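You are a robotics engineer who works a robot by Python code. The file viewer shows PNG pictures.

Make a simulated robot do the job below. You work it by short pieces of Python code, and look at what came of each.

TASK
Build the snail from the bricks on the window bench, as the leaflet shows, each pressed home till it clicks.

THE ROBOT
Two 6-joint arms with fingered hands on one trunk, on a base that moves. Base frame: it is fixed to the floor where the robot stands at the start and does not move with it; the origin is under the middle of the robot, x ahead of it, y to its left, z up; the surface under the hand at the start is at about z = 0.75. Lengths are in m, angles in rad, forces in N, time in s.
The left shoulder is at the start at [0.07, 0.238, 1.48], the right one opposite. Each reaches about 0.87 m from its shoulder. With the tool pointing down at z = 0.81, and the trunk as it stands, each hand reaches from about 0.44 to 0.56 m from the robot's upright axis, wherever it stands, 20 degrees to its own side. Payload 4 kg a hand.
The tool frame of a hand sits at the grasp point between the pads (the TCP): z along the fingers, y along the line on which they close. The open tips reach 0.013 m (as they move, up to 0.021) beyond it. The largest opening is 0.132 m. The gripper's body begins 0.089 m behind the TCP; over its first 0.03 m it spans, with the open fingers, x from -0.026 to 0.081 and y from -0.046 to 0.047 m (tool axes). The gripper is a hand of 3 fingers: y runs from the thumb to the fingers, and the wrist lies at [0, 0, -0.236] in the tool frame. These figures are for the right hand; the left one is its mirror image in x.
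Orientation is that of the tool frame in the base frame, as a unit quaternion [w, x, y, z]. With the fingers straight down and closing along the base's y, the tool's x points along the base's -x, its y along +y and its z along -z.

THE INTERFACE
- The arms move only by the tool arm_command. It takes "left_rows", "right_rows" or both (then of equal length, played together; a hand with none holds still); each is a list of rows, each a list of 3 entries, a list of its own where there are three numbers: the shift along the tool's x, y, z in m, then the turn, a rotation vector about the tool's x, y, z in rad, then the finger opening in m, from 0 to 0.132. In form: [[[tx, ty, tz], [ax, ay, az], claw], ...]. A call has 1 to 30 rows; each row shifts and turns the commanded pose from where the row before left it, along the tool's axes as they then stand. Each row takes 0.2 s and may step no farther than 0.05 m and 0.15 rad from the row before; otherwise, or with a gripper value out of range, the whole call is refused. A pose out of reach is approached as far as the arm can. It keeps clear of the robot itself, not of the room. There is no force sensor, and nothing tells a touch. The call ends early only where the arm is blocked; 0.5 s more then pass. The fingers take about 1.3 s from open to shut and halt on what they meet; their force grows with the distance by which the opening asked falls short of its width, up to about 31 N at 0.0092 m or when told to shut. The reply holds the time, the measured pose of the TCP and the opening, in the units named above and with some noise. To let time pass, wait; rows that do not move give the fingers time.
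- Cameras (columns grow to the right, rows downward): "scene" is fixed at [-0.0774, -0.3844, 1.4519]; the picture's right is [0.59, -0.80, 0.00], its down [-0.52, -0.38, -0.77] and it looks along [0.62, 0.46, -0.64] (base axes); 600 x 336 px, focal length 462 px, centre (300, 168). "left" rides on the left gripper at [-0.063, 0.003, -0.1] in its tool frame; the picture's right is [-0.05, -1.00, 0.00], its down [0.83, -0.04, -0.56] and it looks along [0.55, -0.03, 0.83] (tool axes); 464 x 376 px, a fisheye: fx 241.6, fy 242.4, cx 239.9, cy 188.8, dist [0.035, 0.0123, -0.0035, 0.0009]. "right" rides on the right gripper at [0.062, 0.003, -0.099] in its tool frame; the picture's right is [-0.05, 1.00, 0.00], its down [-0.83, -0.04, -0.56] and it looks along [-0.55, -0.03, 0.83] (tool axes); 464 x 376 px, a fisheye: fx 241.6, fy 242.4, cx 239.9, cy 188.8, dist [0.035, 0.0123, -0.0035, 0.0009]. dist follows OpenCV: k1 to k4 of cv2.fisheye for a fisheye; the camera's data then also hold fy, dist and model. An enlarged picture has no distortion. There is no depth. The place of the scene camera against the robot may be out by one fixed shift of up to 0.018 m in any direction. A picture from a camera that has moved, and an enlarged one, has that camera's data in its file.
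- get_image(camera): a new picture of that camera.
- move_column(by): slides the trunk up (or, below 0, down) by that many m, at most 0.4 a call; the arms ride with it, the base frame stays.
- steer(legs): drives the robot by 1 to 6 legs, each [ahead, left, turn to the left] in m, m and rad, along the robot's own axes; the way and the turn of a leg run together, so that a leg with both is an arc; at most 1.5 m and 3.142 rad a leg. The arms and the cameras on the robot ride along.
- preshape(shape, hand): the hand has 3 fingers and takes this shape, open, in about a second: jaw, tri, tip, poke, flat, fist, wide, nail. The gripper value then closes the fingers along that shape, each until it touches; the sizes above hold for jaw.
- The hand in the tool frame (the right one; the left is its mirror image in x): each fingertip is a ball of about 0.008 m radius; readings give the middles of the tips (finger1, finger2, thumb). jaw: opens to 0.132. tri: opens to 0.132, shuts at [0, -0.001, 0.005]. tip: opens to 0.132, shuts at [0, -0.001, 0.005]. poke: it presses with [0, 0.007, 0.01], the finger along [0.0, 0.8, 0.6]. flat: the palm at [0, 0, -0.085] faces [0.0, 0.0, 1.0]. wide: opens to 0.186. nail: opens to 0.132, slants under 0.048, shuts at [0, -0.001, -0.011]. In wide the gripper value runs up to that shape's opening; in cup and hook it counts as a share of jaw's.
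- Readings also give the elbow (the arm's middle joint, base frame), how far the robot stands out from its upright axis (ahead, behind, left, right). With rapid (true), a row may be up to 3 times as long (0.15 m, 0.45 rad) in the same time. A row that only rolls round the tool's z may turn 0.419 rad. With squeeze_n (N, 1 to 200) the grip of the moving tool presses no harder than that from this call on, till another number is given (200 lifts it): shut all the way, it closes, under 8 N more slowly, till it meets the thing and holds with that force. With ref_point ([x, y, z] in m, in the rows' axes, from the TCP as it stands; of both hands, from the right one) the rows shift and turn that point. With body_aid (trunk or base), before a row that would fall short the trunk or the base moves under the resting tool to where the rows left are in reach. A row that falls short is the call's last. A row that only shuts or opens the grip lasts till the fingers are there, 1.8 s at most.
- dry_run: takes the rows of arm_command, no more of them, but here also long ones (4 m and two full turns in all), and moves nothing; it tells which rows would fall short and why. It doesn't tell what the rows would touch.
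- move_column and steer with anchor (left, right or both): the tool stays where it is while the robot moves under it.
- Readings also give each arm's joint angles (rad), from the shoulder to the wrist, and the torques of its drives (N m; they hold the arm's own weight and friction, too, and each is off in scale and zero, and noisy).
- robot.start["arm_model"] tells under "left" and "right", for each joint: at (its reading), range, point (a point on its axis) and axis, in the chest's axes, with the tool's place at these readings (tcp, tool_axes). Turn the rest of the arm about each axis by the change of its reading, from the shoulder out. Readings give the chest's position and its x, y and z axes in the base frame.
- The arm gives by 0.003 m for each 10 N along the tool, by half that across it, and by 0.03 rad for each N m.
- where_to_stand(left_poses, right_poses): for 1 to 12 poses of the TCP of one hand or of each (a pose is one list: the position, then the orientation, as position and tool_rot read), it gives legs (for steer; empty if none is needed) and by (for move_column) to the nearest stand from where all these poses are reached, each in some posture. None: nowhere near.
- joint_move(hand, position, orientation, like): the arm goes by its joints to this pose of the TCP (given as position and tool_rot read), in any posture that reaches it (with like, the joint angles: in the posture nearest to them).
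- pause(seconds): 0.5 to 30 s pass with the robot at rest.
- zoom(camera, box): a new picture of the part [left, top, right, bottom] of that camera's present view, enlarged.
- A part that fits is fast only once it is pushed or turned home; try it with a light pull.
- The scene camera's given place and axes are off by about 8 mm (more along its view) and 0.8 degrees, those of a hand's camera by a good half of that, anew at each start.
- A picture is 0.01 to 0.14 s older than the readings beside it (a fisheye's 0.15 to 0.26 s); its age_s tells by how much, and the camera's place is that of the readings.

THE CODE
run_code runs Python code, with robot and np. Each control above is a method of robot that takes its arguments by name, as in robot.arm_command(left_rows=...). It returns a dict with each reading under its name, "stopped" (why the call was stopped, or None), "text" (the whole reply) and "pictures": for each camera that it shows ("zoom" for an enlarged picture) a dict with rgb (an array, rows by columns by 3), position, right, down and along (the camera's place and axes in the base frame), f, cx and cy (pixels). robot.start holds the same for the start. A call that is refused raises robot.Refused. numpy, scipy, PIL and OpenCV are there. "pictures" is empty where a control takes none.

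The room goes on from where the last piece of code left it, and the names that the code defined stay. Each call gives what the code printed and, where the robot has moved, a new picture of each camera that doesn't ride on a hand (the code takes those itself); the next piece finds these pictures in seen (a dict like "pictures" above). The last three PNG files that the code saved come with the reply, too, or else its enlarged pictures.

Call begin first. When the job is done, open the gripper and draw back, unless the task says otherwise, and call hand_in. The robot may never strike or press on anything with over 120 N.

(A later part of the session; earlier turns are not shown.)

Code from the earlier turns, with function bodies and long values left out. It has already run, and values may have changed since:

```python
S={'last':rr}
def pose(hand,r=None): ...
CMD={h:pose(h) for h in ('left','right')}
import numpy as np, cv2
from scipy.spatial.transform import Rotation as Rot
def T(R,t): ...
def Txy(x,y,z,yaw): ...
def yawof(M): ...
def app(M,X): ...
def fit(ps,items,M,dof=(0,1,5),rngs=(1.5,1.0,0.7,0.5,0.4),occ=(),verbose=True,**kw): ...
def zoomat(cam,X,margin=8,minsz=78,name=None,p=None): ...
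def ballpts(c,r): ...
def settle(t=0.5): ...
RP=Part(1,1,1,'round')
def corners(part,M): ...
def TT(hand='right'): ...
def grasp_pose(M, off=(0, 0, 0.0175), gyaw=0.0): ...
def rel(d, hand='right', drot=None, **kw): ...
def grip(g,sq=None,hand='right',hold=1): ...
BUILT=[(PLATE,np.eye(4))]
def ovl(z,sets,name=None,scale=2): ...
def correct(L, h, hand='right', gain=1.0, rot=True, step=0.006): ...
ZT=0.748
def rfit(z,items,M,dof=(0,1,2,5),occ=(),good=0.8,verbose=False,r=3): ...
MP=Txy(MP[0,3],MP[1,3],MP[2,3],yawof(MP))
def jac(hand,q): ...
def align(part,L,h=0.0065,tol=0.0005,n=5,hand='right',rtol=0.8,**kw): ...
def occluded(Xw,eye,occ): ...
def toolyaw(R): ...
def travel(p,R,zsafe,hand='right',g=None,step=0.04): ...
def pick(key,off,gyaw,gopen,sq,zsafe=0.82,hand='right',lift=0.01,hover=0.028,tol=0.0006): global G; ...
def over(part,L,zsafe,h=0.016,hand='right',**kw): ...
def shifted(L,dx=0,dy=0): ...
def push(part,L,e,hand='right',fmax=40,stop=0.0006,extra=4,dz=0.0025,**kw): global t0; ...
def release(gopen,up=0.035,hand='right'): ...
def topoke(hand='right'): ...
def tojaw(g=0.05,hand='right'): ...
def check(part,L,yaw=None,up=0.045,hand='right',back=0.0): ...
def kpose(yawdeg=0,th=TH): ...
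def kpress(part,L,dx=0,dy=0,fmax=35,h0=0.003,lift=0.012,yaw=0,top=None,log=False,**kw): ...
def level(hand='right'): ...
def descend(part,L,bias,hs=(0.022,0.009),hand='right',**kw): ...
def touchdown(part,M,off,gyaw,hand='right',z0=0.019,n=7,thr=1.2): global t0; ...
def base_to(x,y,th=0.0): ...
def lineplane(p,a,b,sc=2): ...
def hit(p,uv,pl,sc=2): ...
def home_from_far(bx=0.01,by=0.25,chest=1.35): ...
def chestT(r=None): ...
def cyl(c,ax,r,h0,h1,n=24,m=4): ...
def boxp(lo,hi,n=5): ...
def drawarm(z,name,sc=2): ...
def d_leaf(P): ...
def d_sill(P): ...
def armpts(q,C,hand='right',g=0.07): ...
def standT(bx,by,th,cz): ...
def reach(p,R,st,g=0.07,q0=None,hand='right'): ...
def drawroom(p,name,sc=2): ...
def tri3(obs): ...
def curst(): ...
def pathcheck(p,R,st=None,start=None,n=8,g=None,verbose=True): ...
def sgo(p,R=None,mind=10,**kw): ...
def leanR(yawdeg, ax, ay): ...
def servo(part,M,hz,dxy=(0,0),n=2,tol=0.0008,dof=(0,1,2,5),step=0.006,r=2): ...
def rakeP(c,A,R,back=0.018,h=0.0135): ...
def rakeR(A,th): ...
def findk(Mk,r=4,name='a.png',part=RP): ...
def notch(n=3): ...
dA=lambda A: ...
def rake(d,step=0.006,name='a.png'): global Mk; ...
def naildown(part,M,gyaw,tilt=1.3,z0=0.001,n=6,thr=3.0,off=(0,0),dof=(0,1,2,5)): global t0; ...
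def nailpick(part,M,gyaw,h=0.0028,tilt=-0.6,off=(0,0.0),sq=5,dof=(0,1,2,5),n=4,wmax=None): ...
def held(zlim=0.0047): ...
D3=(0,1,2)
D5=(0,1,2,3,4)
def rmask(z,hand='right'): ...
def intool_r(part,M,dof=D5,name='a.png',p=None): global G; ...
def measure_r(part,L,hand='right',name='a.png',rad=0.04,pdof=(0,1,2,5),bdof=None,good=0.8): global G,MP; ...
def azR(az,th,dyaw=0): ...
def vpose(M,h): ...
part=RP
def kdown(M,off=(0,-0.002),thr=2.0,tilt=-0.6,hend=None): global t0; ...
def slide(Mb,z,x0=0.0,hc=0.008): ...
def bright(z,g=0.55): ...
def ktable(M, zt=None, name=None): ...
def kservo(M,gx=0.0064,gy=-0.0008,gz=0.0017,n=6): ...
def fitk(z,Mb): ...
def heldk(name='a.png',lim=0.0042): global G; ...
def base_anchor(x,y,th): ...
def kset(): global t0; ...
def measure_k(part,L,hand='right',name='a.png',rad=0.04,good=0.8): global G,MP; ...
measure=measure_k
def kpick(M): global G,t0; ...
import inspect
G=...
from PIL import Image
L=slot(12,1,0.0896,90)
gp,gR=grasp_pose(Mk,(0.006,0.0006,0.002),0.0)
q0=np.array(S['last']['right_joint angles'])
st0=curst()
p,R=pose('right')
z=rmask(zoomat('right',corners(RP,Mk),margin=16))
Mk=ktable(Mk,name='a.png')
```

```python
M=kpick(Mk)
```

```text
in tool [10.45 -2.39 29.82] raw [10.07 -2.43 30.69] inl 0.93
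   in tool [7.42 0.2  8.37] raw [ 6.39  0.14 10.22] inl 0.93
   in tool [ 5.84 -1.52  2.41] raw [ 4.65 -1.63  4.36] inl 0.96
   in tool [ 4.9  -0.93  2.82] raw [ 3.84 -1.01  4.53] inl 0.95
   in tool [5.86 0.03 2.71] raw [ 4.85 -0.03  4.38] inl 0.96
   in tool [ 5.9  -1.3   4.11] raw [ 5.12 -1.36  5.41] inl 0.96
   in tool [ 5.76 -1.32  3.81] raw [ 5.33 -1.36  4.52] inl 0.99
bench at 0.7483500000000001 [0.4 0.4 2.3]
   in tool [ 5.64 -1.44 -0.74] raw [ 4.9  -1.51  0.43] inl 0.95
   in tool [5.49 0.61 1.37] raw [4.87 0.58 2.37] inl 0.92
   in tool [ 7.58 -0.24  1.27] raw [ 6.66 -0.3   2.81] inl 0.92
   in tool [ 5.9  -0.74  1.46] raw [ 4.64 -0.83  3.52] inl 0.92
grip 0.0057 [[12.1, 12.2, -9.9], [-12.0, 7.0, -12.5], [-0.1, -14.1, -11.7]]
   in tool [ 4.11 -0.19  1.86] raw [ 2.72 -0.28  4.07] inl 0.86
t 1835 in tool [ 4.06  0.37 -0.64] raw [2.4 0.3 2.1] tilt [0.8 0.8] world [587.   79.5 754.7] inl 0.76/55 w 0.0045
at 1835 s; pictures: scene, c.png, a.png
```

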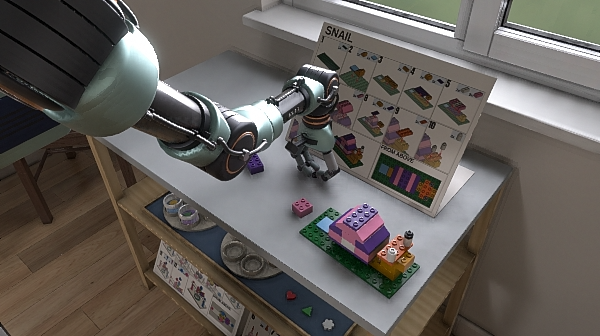

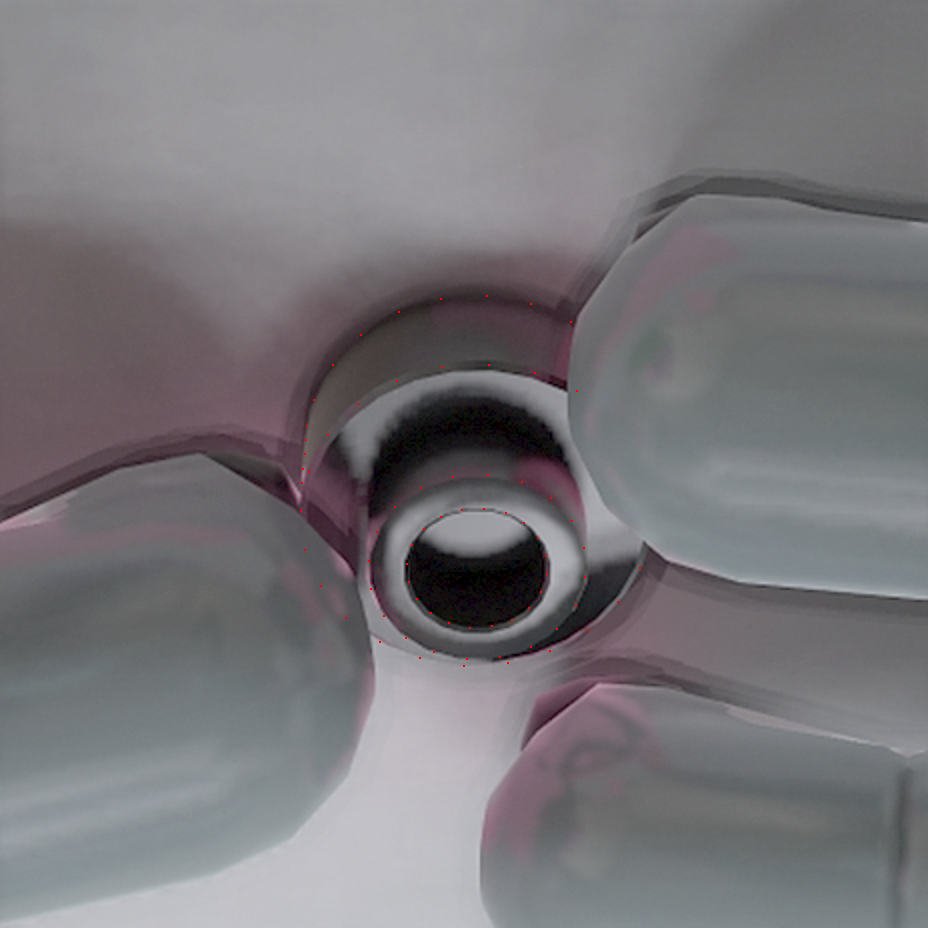

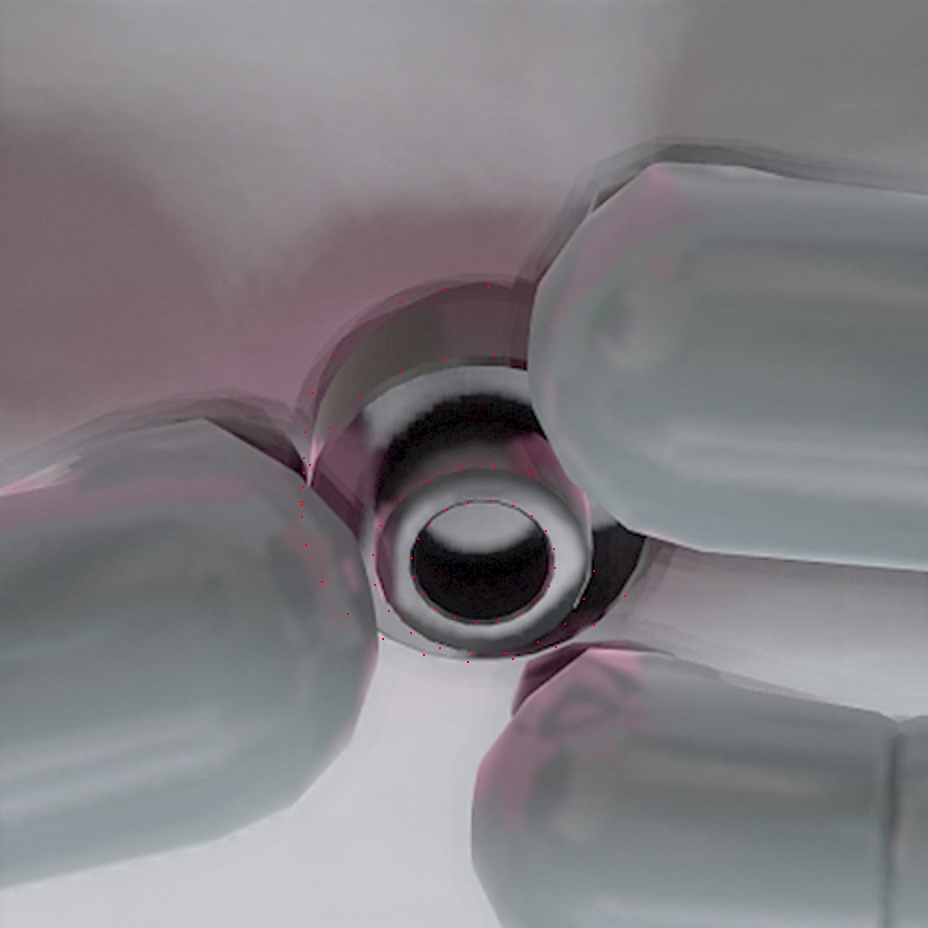

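```python
G[:3,3]=[0.0024,0.0003,0.0021]
Mk=kset()
```

```text
z 4.0 [0.3 0.4 2. ]
grip 0.0133 [[12.0, 15.8, -11.9], [-12.1, 15.1, -11.4], [0.8, -16.0, -12.2]]
grip 0.0224 [[12.2, 20.3, -11.2], [-12.2, 19.1, -11.4], [-0.5, -21.0, -12.1]]
lies at [0.5902 0.0793 0.7473] 0.9324324324324325
at 1840 s; pictures: scene, c.png
```

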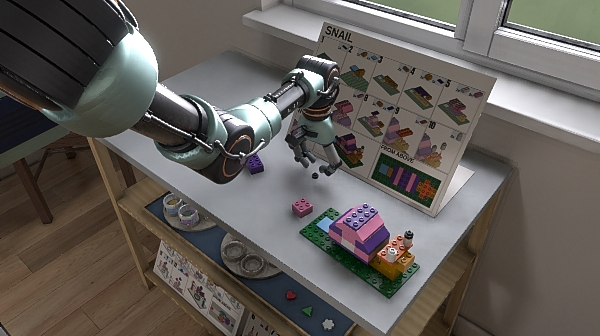

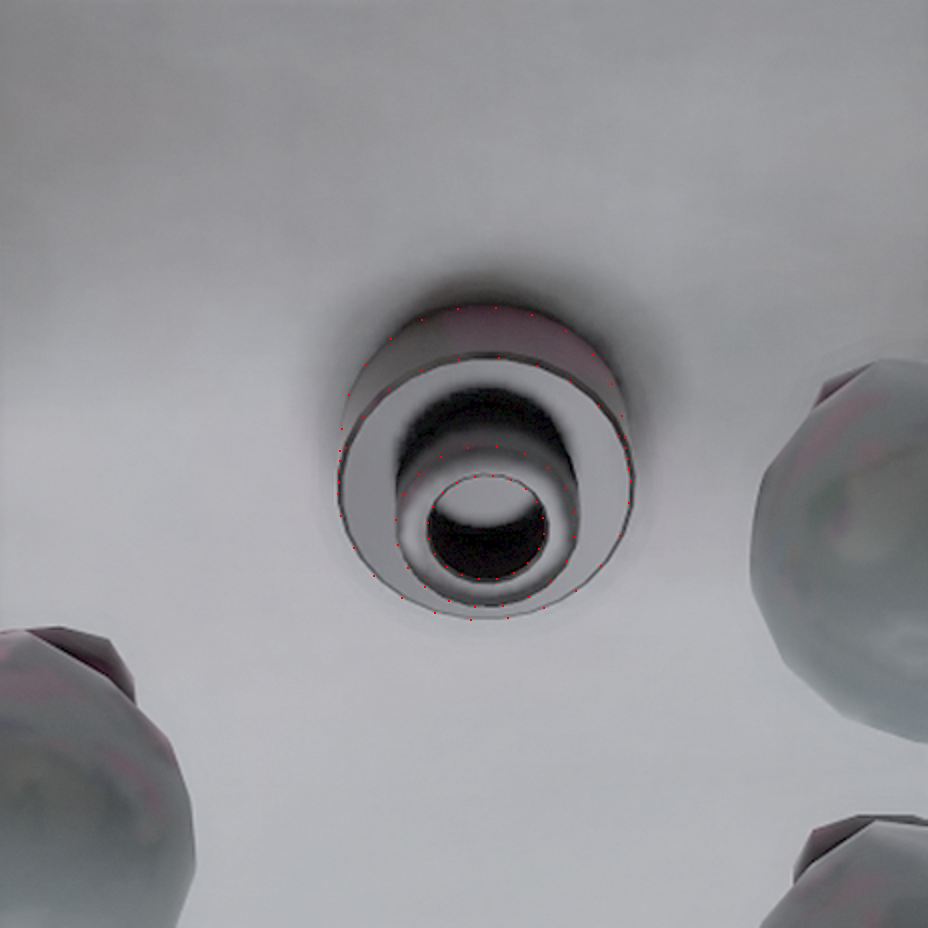

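```python
def kraw(M,name=None,n=2):
    Gs=[]
    for k in range(n):
        z=rmask(zoomat('right',corners(RP,M),margin=10)); zb=bright(z)
        M2=rfit(zb,RP,M,dof=D3,good=0.8,r=2)
        if fit.q['inl']<0.75: raise RuntimeError('fit %.2f'%fit.q['inl'])
        Gs.append((np.linalg.inv(TT('right'))@M2)[:3,3]); M=M2
    g=np.mean(Gs,0); print('   raw',np.round(g*1000,2),'tcp z %.1f'%((TT('right')[2,3]-ZT)*1000),'inl %.2f'%fit.q['inl'])
    if name: ovl(zb,[(RP,M)],name)
    return M,g
def kcentre(M,tgt=(0.0061,-0.0007,0.0029),n=10):
    tgt=np.array(tgt)
    M,g=kraw(M)
    for k in range(n):
        t=tgt+([0,0,0.005] if k==0 else 0)
        d=g-t
        if k>0 and abs(d[0])<0.0005 and abs(d[1])<0.0009 and -0.0008<d[2]<0.0006: print('centred'); return M,g,True
        Tm=TT('right'); dw=Tm[:3,:3]@d
        rel(dw*(1 if k<2 else 0.55),drot=Rot.from_matrix(gR@Tm[:3,:3].T).as_rotvec() if k<2 else None,step=0.006); settle()
        M,g=kraw(M,name='a.png')
    return M,g,False
Mk,g,ok=kcentre(Mk)
```

```text
raw [ 0.38  0.97 27.63] tcp z 26.7 inl 0.88
   raw [ 6.21 -1.33  9.98] tcp z 9.9 inl 0.96
   raw [ 6.26 -1.18  2.82] tcp z 1.1 inl 0.97
centred
at 1844 s; pictures: scene, a.png
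```

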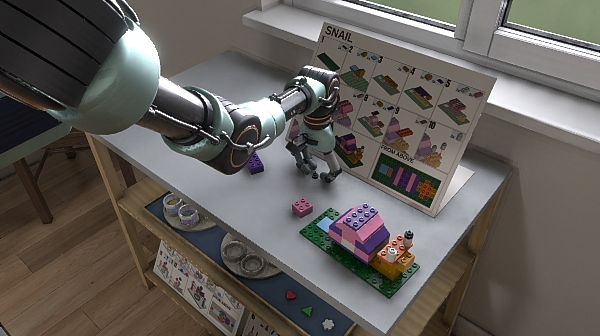

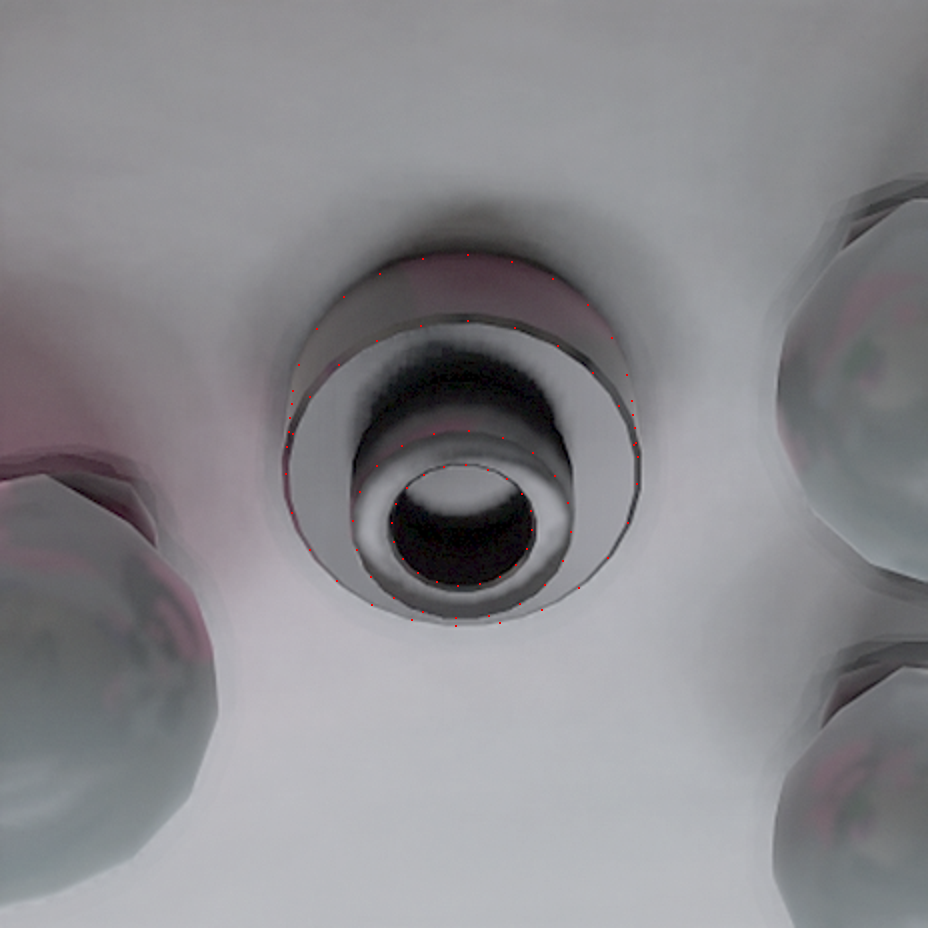

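```python
grip(0.0,3); settle(); Mk,g=kraw(Mk,name='c.png')
G=np.linalg.inv(TT('right'))@Mk; G[:3,3]=g; S['kx']=g[0]
S['bad']=False; rel([0,0,0.005],step=0.005); settle(); M=heldk()
settle(1.5); M=heldk()
```

```text
grip 0.0065 [[12.0, 11.9, -10.2], [-11.7, 7.1, -11.0], [0.4, -15.3, -11.6]]
   raw [ 6.07 -0.68  3.44] tcp z 1.4 inl 0.89
t 1846 in tool [ 6.11 -0.84  3.69] raw [ 6.3 -0.8  3.4] tilt [-0.6  1.9] world [588.9  79.3 750.6] inl 0.94/63 w 0.0059
t 1848 in tool [ 6.11 -0.87  3.67] raw [ 6.2 -0.9  3.5] tilt [-0.6  2.1] world [588.9  79.4 750.7] inl 0.94/63 w 0.0059
at 1848 s; pictures: scene, c.png, a.png
```

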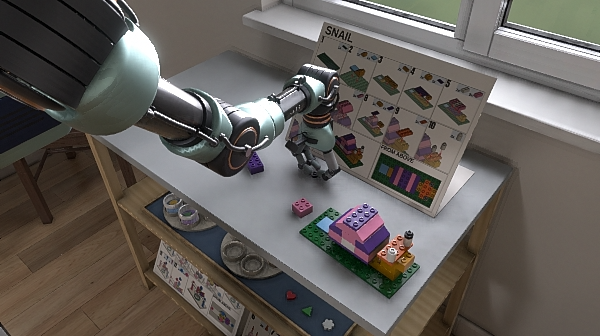

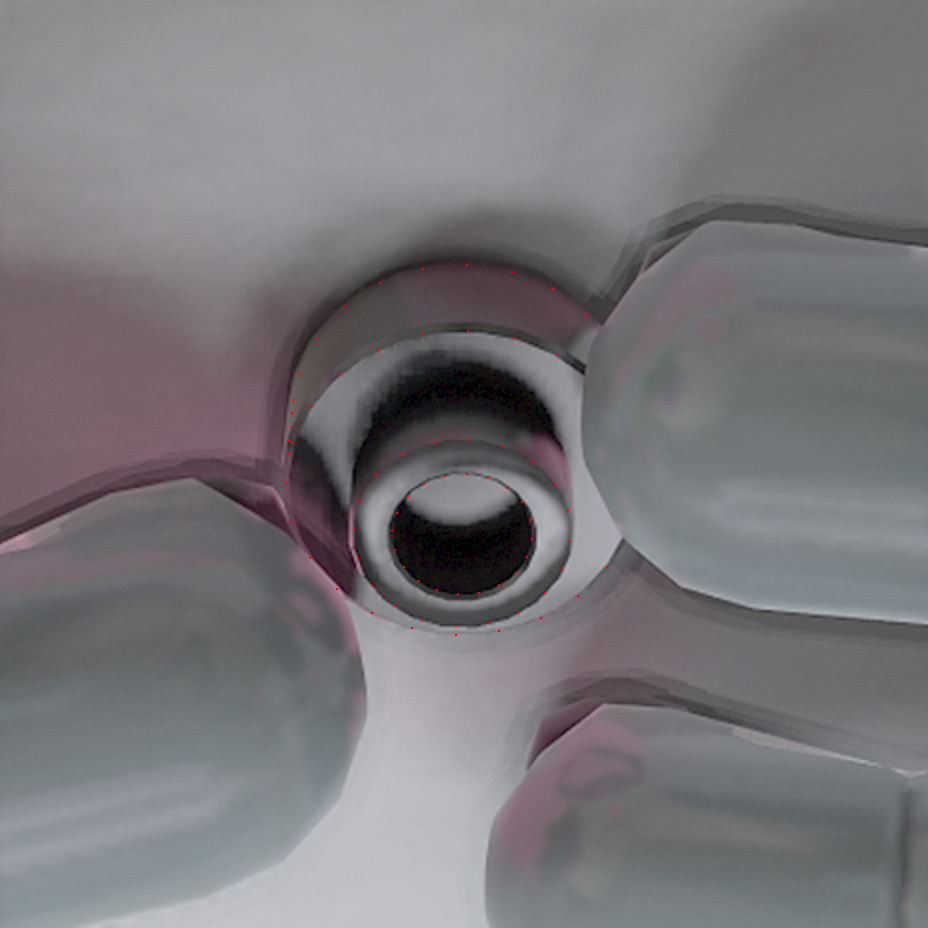

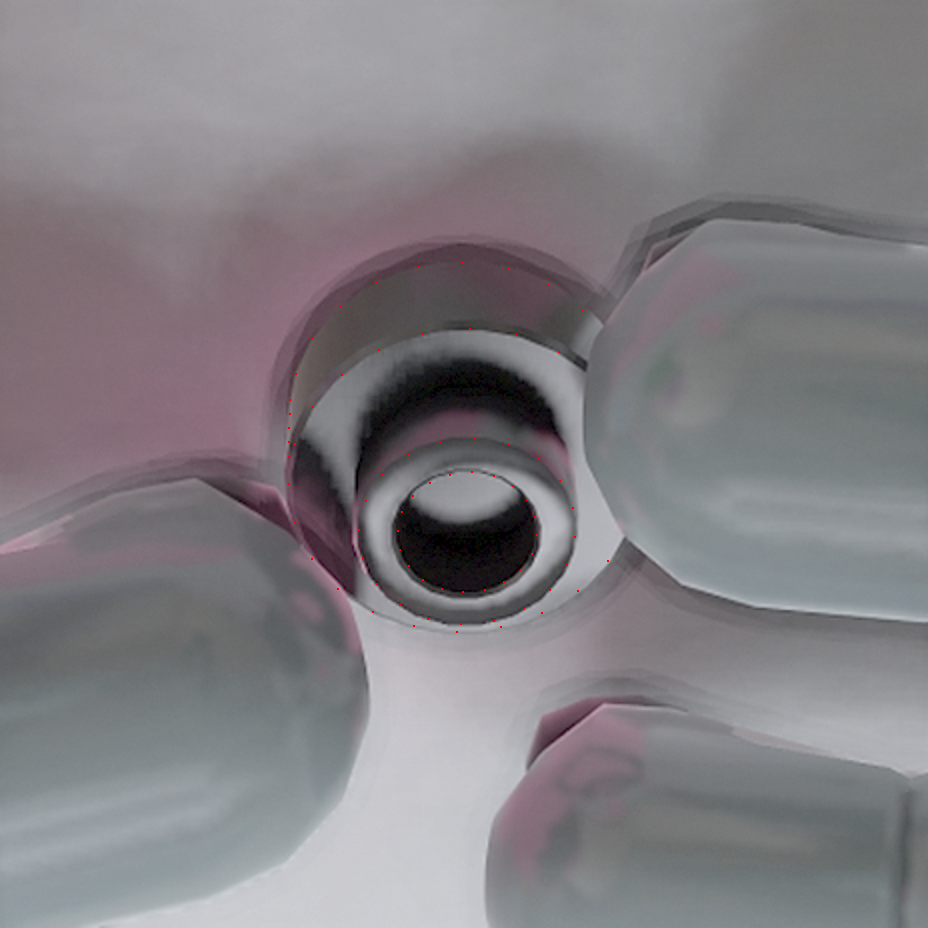

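```python
sgo([0.592,-0.04,0.758],gR,step=0.02); M=heldk(name=None,lim=0.0046)
sgo([0.588,-0.16,0.758],gR,step=0.02); M=heldk(lim=0.0046)
W=MP@L@np.linalg.inv(G); print('tool yaw %.1f'%toolyaw(W[:3,:3]),W[:3,3])
```

```text
path {'err': 0, 'leaf': ('fing', 34), 'sill': ('palm', 245), 'table': ('fing', 27)} q [ 0.57  0.03  0.    0.9   0.02 -1.47 -1.45]
t 1850 in tool [ 6.06 -0.79  3.75] raw [ 6.5 -0.8  3. ] tilt [0.3 1.4] world [586.5 -40.5 752.3] inl 0.97/63 w 0.0059
path {'err': 0, 'leaf': ('fing', 30), 'sill': ('palm', 241), 'table': ('fing', 28)} q [ 0.61  0.24  0.    0.78  0.2  -1.41 -1.61]
t 1852 in tool [ 6.07 -0.68  3.95] raw [ 6.3 -0.7  3.6] tilt [0.  0.9] world [ 581.7 -158.9  756.3] inl 0.98/63 w 0.0059
tool yaw -10.1 [ 0.433  -0.1967  0.8408]
at 1852 s; pictures: scene, a.png
```

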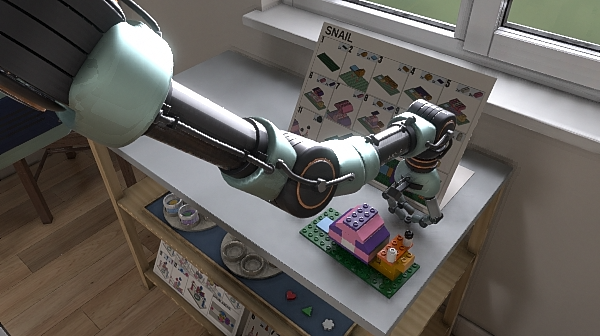

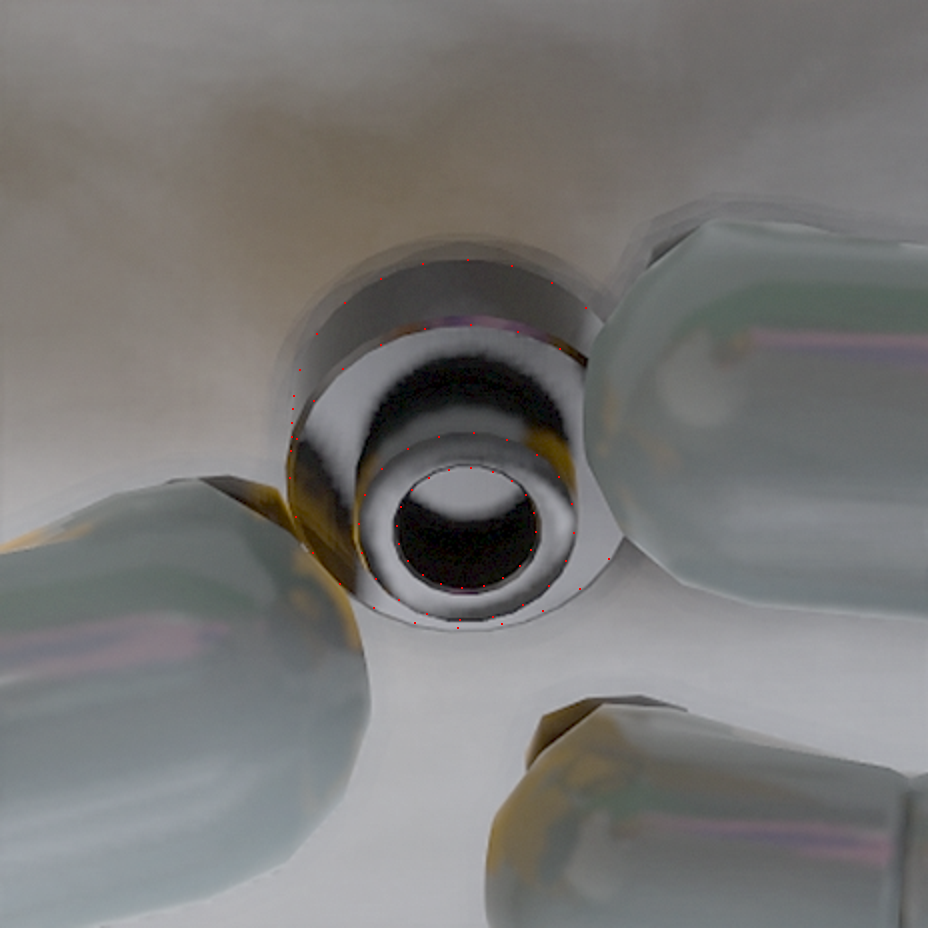

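```python
S['kx']=0.0063
sgo([0.585,-0.17,0.864],step=0.02)
M=heldk(name='b.png',lim=0.0046)
W=MP@L@np.linalg.inv(G); dy=np.radians(-7.9-toolyaw(W[:3,:3]))
for s in (1,-1):
    Gn=G@Txy(0,0,0,s*dy); Wn=MP@L@np.linalg.inv(Gn)
    if abs(toolyaw(Wn[:3,:3])+7.9)<0.3: G=Gn; W=Wn; break
print(toolyaw(W[:3,:3]),W[:3,3])
sgo([W[0,3],W[1,3],0.864],W[:3,:3],step=0.025)
e,rv=measure(part,L)
```

```text
path {'err': 0, 'leaf': ('fing', 39), 'sill': ('palm', 242), 'table': ('fing', 45)} q [ 0.57  0.32  0.    1.17  0.27 -1.76 -1.56]
t 1854 in tool [ 6.28 -0.74  3.52] raw [ 6.4 -0.7  3.4] tilt [0.4 0.6] world [ 578.8 -170.9  858.5] inl 0.94/63 w 0.006
-7.899977502785418 [ 0.4333 -0.1964  0.8403]
path {'err': 0, 'leaf': ('fing', 102), 'sill': ('palm', 275), 'table': ('fing', 134)} q [ 0.03  0.67  0.    1.78  0.7  -1.78 -1.3 ]
t 1857 err [ 0.55 -1.09 24.28] rot [-0.1  0.4 -0.5] | inl 0.97/63 0.76/953 | G [ 6.3 -0.9  3.6] [0.5 0.5] w 0.0057
at 1857 s; pictures: scene, b.png, a.png
```

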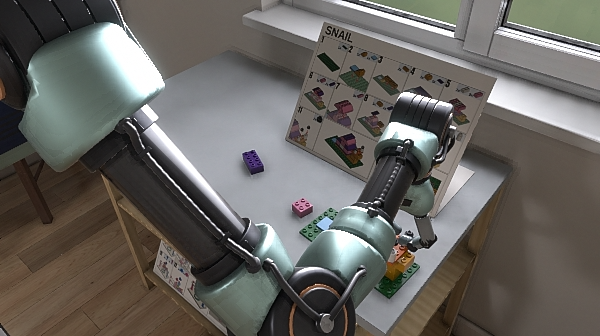

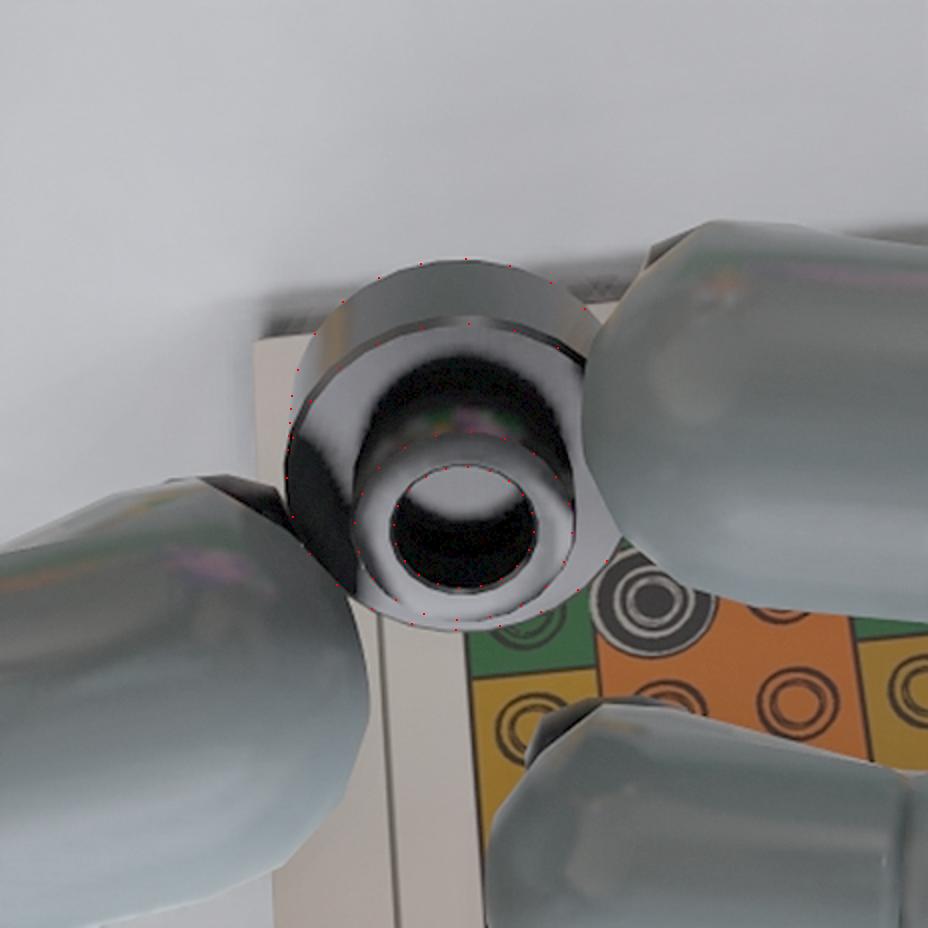

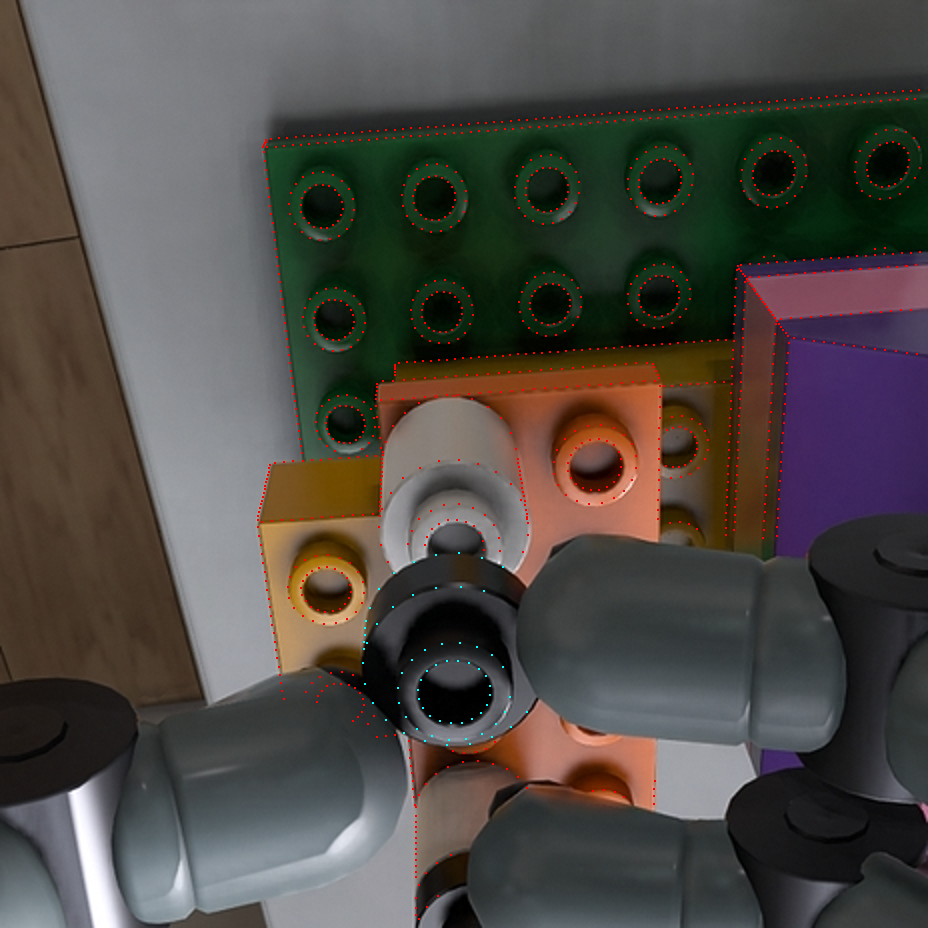

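```python
correct(L,0.012); e,rv=measure(part,L)
e,rv=align(part,L,h=0.0058,tol=0.0004,rtol=3,n=3)
```

```text
t 1858 err [-0.44  0.43 11.18] rot [ 0.4 -0.2 -0. ] | inl 0.97/63 0.79/924 | G [ 6.3 -0.9  3.6] [0.7 0.7] w 0.0057
t 1859 err [-0.31 -0.49  5.97] rot [ 0.1 -0.2 -0. ] | inl 0.94/63 0.81/914 | G [ 6.2 -0.9  3.5] [1.1 0.7] w 0.0057
t 1860 err [0.16 0.59 5.74] rot [-0.1 -0.3 -0. ] | inl 0.97/63 0.82/919 | G [ 6.2 -0.9  3.5] [0.9 0.9] w 0.0057
t 1861 err [0.38 0.25 5.62] rot [0.1 0.1 0.5] | inl 0.95/63 0.78/934 | G [ 6.2 -0.9  3.5] [0.9 0.8] w 0.0057
at 1861 s; pictures: scene, a.png
```

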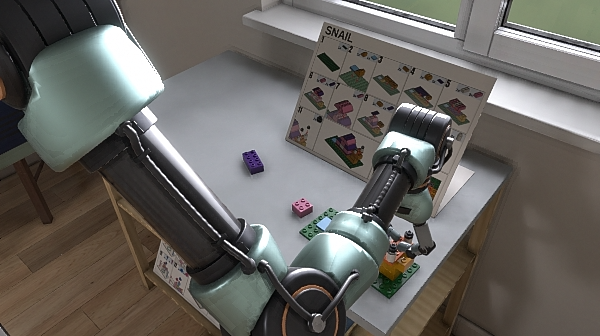

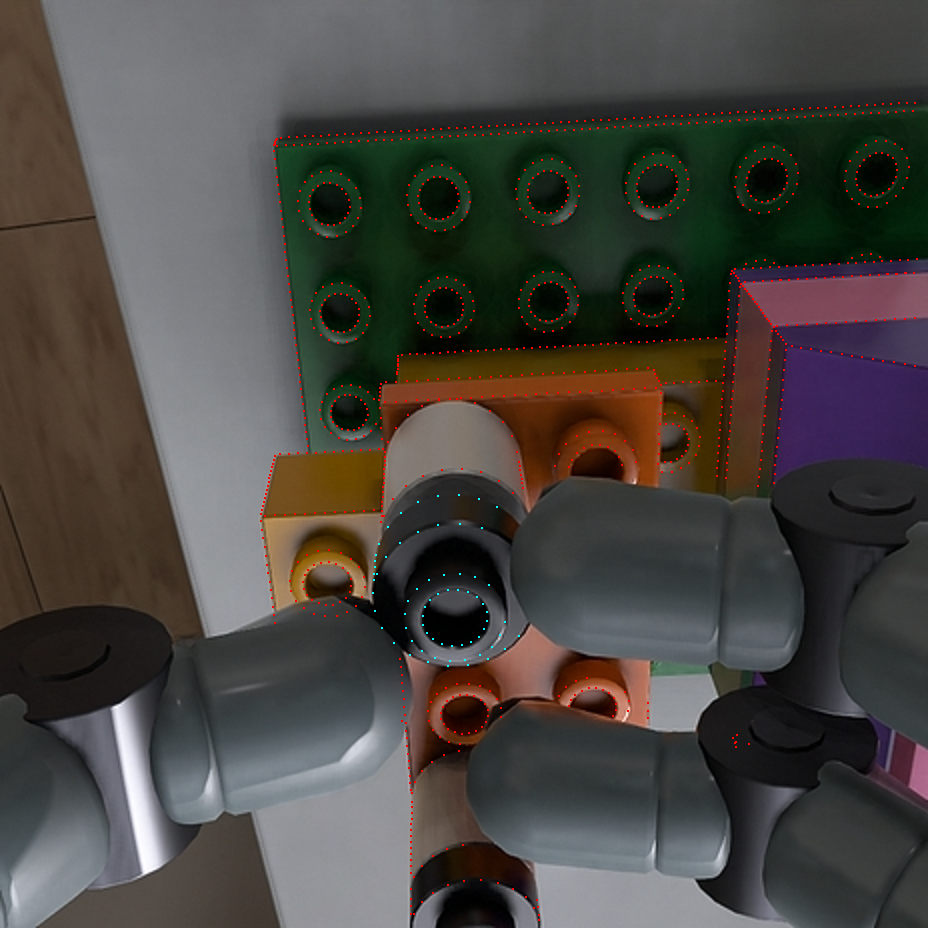

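```python
e,rv=push(part,L,e,fmax=6.5,stop=0.0006,extra=2.5,dz=0.0012)
```

```text
t 1863 err [-0.34 -0.95  3.3 ] rot [-0.5 -0.1  0.5] | inl 0.94/63 0.79/912 | G [ 6.3 -0.9  3.7] [0.3 1. ] w 0.0057
     F [ 0.5  0.5 -1.1]
t 1864 err [-0.07  0.4   1.77] rot [-6.1  0.5  0.6] | inl 0.76/63 0.80/927 | G [ 6.6 -1.   4.1] [-5.3  0.4] w 0.0057
     F [ 0.1 -0.6 -0.3]
SLIP
     unloaded F [ 0.1 -0.4  0.3]
at 1865 s; pictures: scene, a.png
```

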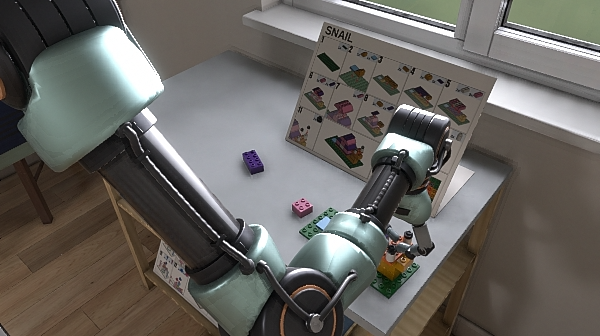

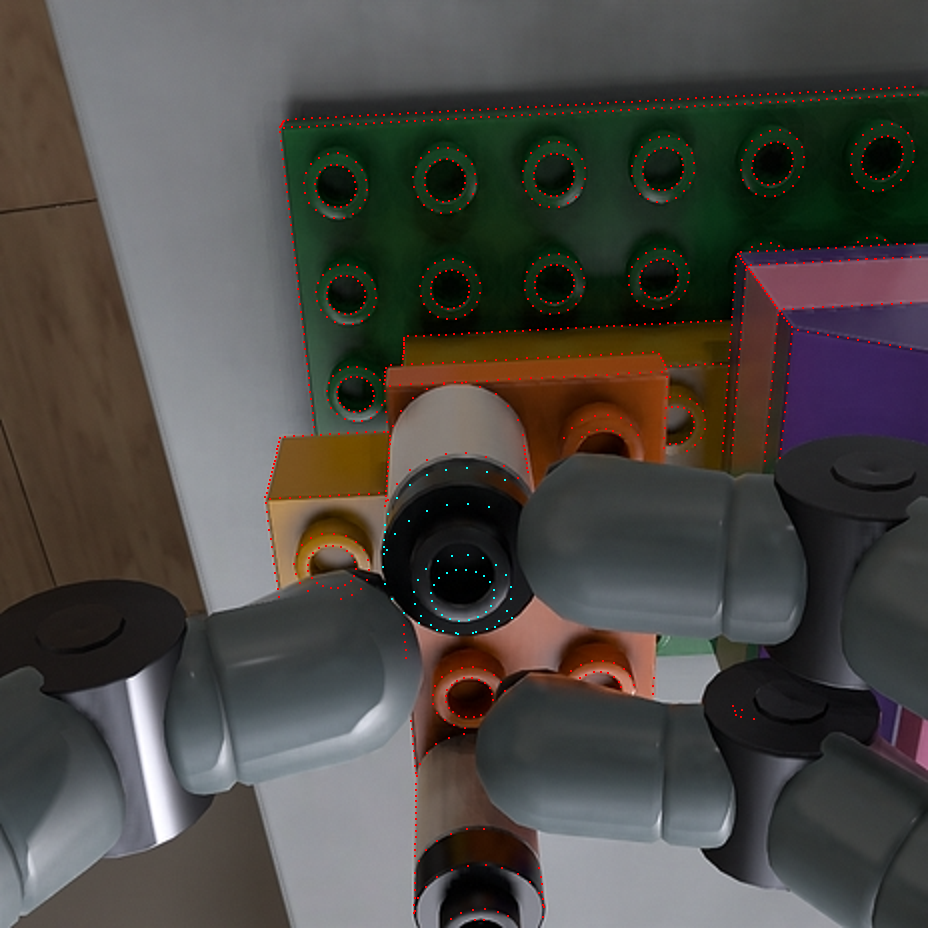

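```python
Mb=TT('right')@G
z=rmask(zoomat('right',corners(RP,Mb),margin=10)); zb=bright(z)
Image.fromarray(zb['rgb']).resize((928,928),Image.BICUBIC).save('b.png')
res=[]
for ax in (-25,-15,-5,5,15,25):
    for ay in (-10,0,10):
        c=app(Mb,[0,0,0.004])[0]; Rw=MP[:3,:3]@Rot.from_rotvec(np.radians([ax,ay,0])).as_matrix()@L[:3,:3]
        M0=T(Rw,c-Rw@[0,0,0.004])
        M2=fit(zb,RP,M0,dof=D5,rngs=(1.2,0.7,0.5,0.4,0.3),verbose=False); res.append((fit.q['inl'],ax,ay,M2))
res.sort(key=lambda r:-r[0])
for r in res[:5]:
    E=np.linalg.inv(MP)@r[3]; print('%.2f'%r[0],r[1:3],np.round((E[:3,3]-L[:3,3])*1000,2),np.round(np.degrees(Rot.from_matrix(E[:3,:3]@L[:3,:3].T).as_rotvec()),1),np.round((np.linalg.inv(TT('right'))@r[3])[:3,3]*1000,2))
ovl(zb,[(RP,res[0][3])],'a.png')
```

```text
0.97 (5, 0) [-0.39 -0.05  3.77] [10.9  2.2 -0.1] [ 6.99 -0.77  2.14]
0.97 (25, 0) [-0.39 -0.03  3.74] [10.9  2.2 -0.5] [ 6.96 -0.77  2.17]
0.95 (15, -10) [-0.38 -0.    3.69] [10.9  2.2 -1.4] [ 6.93 -0.78  2.22]
0.94 (15, 10) [-0.38 -0.01  3.67] [10.8  2.1  0.8] [ 6.94 -0.78  2.24]
0.85 (15, 0) [-0.29  2.58  1.34] [17.4  1.6 -0.2] [ 4.32 -0.94  4.53]
at 1865 s; pictures: b.png, a.png
```

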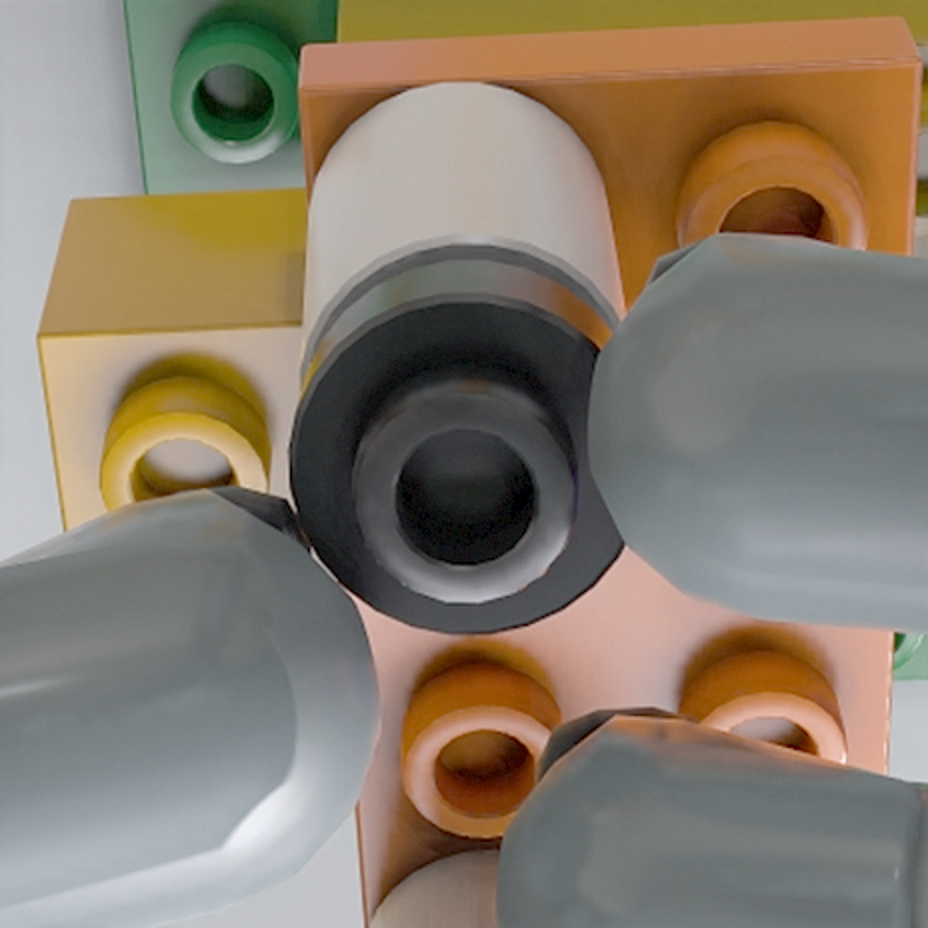

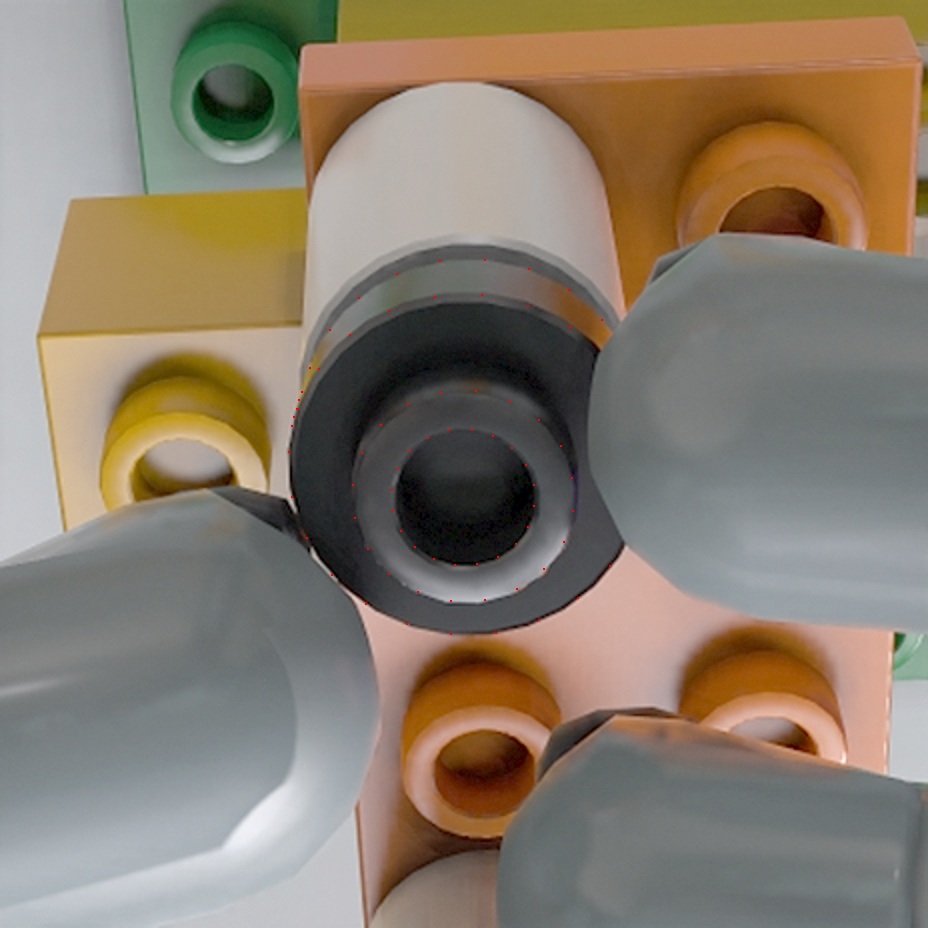

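```python
Mt=res[0][3]
r=robot.zoom(camera='scene',box=[365,225,435,275]); zz=r['pictures']['zoom']; print(zz['rgb'].shape)
im=Image.fromarray(bright(zz)['rgb']); im=im.resize((im.width*2,im.height*2),Image.BICUBIC); im.save('b.png')
print(S['last']['right_fingertips'],S['last']['right_grip_width'],S['last']['time'],r['time'])
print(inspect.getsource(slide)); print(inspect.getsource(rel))
print(RP.__dict__.keys())
```

```text
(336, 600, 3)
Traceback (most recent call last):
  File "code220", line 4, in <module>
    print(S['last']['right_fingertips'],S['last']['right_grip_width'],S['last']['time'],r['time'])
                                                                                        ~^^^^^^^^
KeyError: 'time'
at 1865 s; pictures: b.png
```

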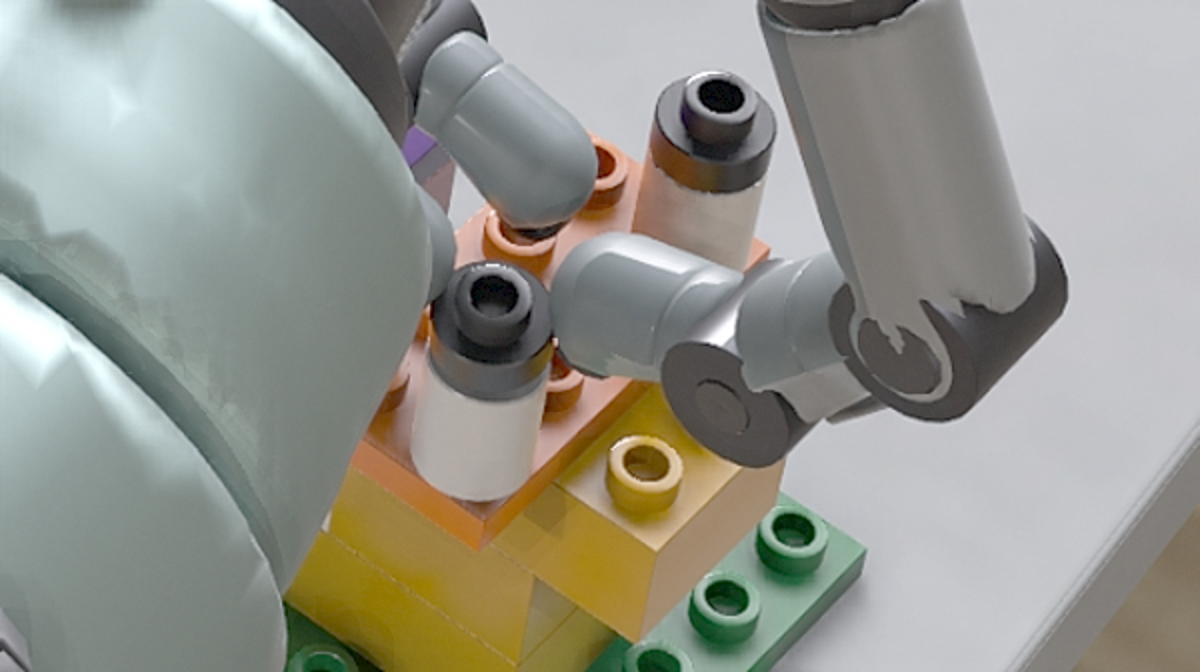

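```python
def regscene(name=None,rad=0.03):
    zs=zoomat('scene',ballpts((MP@L)[:3,3]+[0.012,-0.005,-0.015],rad),minsz=56); zs=bright(zs)
    ref=BUILT
    M0=S.get('MPs_off',np.eye(4))@MP
    Ms=rfit(zs,ref,M0,dof=(0,1),good=0.45,r=6); q=dict(fit.q)
    Ms=fit(zs,ref,Ms,dof=(0,1,5),rngs=(1.0,0.7,0.5),verbose=False); print('scene reg',np.round((Ms[:3,3]-MP[:3,3])*1000,1),'inl %.2f/%d'%(fit.q['inl'],fit.q['n']))
    D=MP@np.linalg.inv(Ms); z2=dict(zs)
    z2['position']=app(D,np.array(zs['position']))[0]
    for k in ('right','down','along'): z2[k]=D[:3,:3]@np.array(zs[k])
    if name: ovl(z2,[(BUILT,MP)],name)
    S['Ms']=Ms
    return z2
zs=regscene('b.png'); print(zs.keys())
ovl(zs,[(BUILT,MP),(RP,Mt)],'b.png')
```

```text
scene reg [-0.2  0.1  2. ] inl 0.37/1796
dict_keys(['position', 'right', 'down', 'along', 'f', 'cx', 'cy', 'age_s', 'rgb', 'cam', 'g0.8', 'g1.5'])
at 1865 s; pictures: b.png
```

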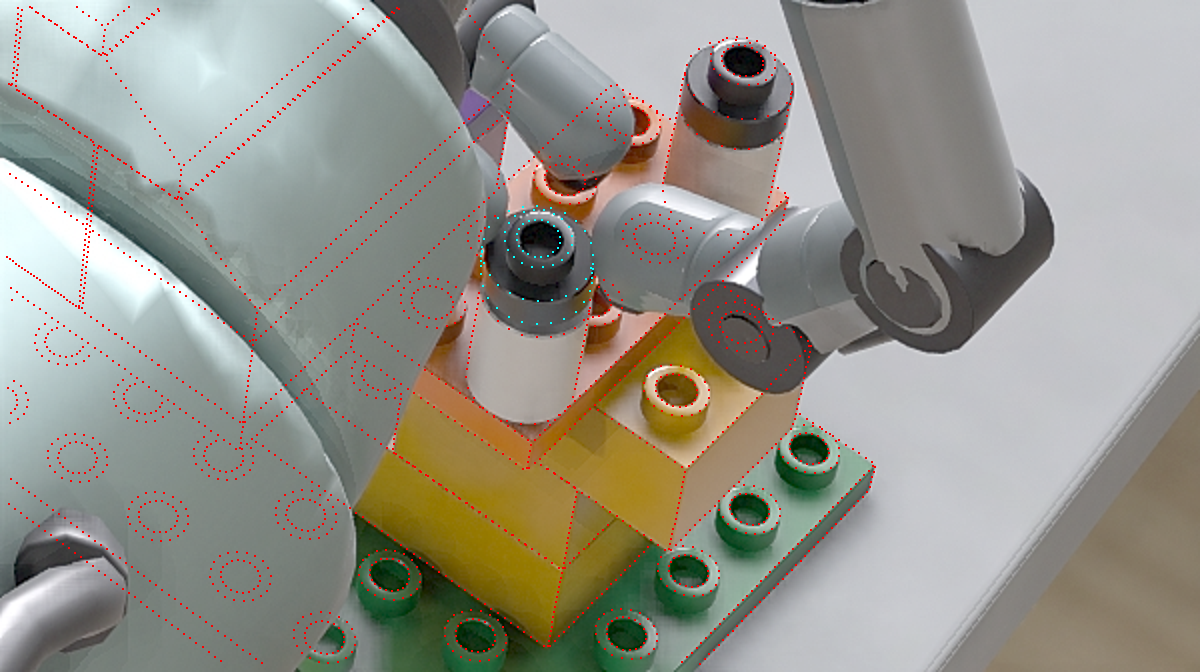

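```python
def fitk2(z,Mb):
    zb=bright(z); best=None
    c=app(Mb,[0,0,0.004])[0]
    for ax,ay,dz in ((0,0,0),(10,0,0.001),(-10,0,0),(0,8,0),(0,-8,0),(18,0,0.001),(-18,0,0)):
        Rw=MP[:3,:3]@Rot.from_rotvec(np.radians([ax,ay,0])).as_matrix()@MP[:3,:3].T@Mb[:3,:3]
        M2=fit(zb,RP,T(Rw,c+[0,0,dz]-Rw@[0,0,0.004]),dof=D5,rngs=(1.0,0.7,0.5,0.4,0.3),verbose=False); q=dict(fit.q)
        if best is None or q['inl']>best[0]['inl']: best=(q,M2)
        if best[0]['inl']>=0.92: break
    fit.q=best[0]; M2=best[1]; S['kraw']=(np.linalg.inv(TT('right'))@M2)[:3,3]
    # keep the part's own yaw at the slot's
    zax=M2[:3,2]; x=(MP@L)[:3,0]; x=x-zax*(x@zax); x/=np.linalg.norm(x); M2[:3,:3]=np.c_[x,np.cross(zax,x),zax]
    return M2
fitk_old=fitk; fitk=fitk2
G=np.linalg.inv(TT('right'))@Mt
e,rv=measure(part,L,name=None)
rel([0,0,0.002],step=0.004); settle()
e,rv=measure(part,L)
```

```text
t 1865 err [-0.3  -0.03  3.95] rot [11.   1.8 -0.2] | inl 0.97/63 0.78/923 | G [ 7.1 -0.8  1.9] [11.7 -0.8] w 0.0057
t 1866 err [-0.12 -0.2   5.44] rot [11.6  2.4 -0.2] | inl 0.95/63 0.80/932 | G [ 6.8 -0.8  2.4] [12.3 -1.3] w 0.0057
at 1866 s; pictures: scene, a.png
```

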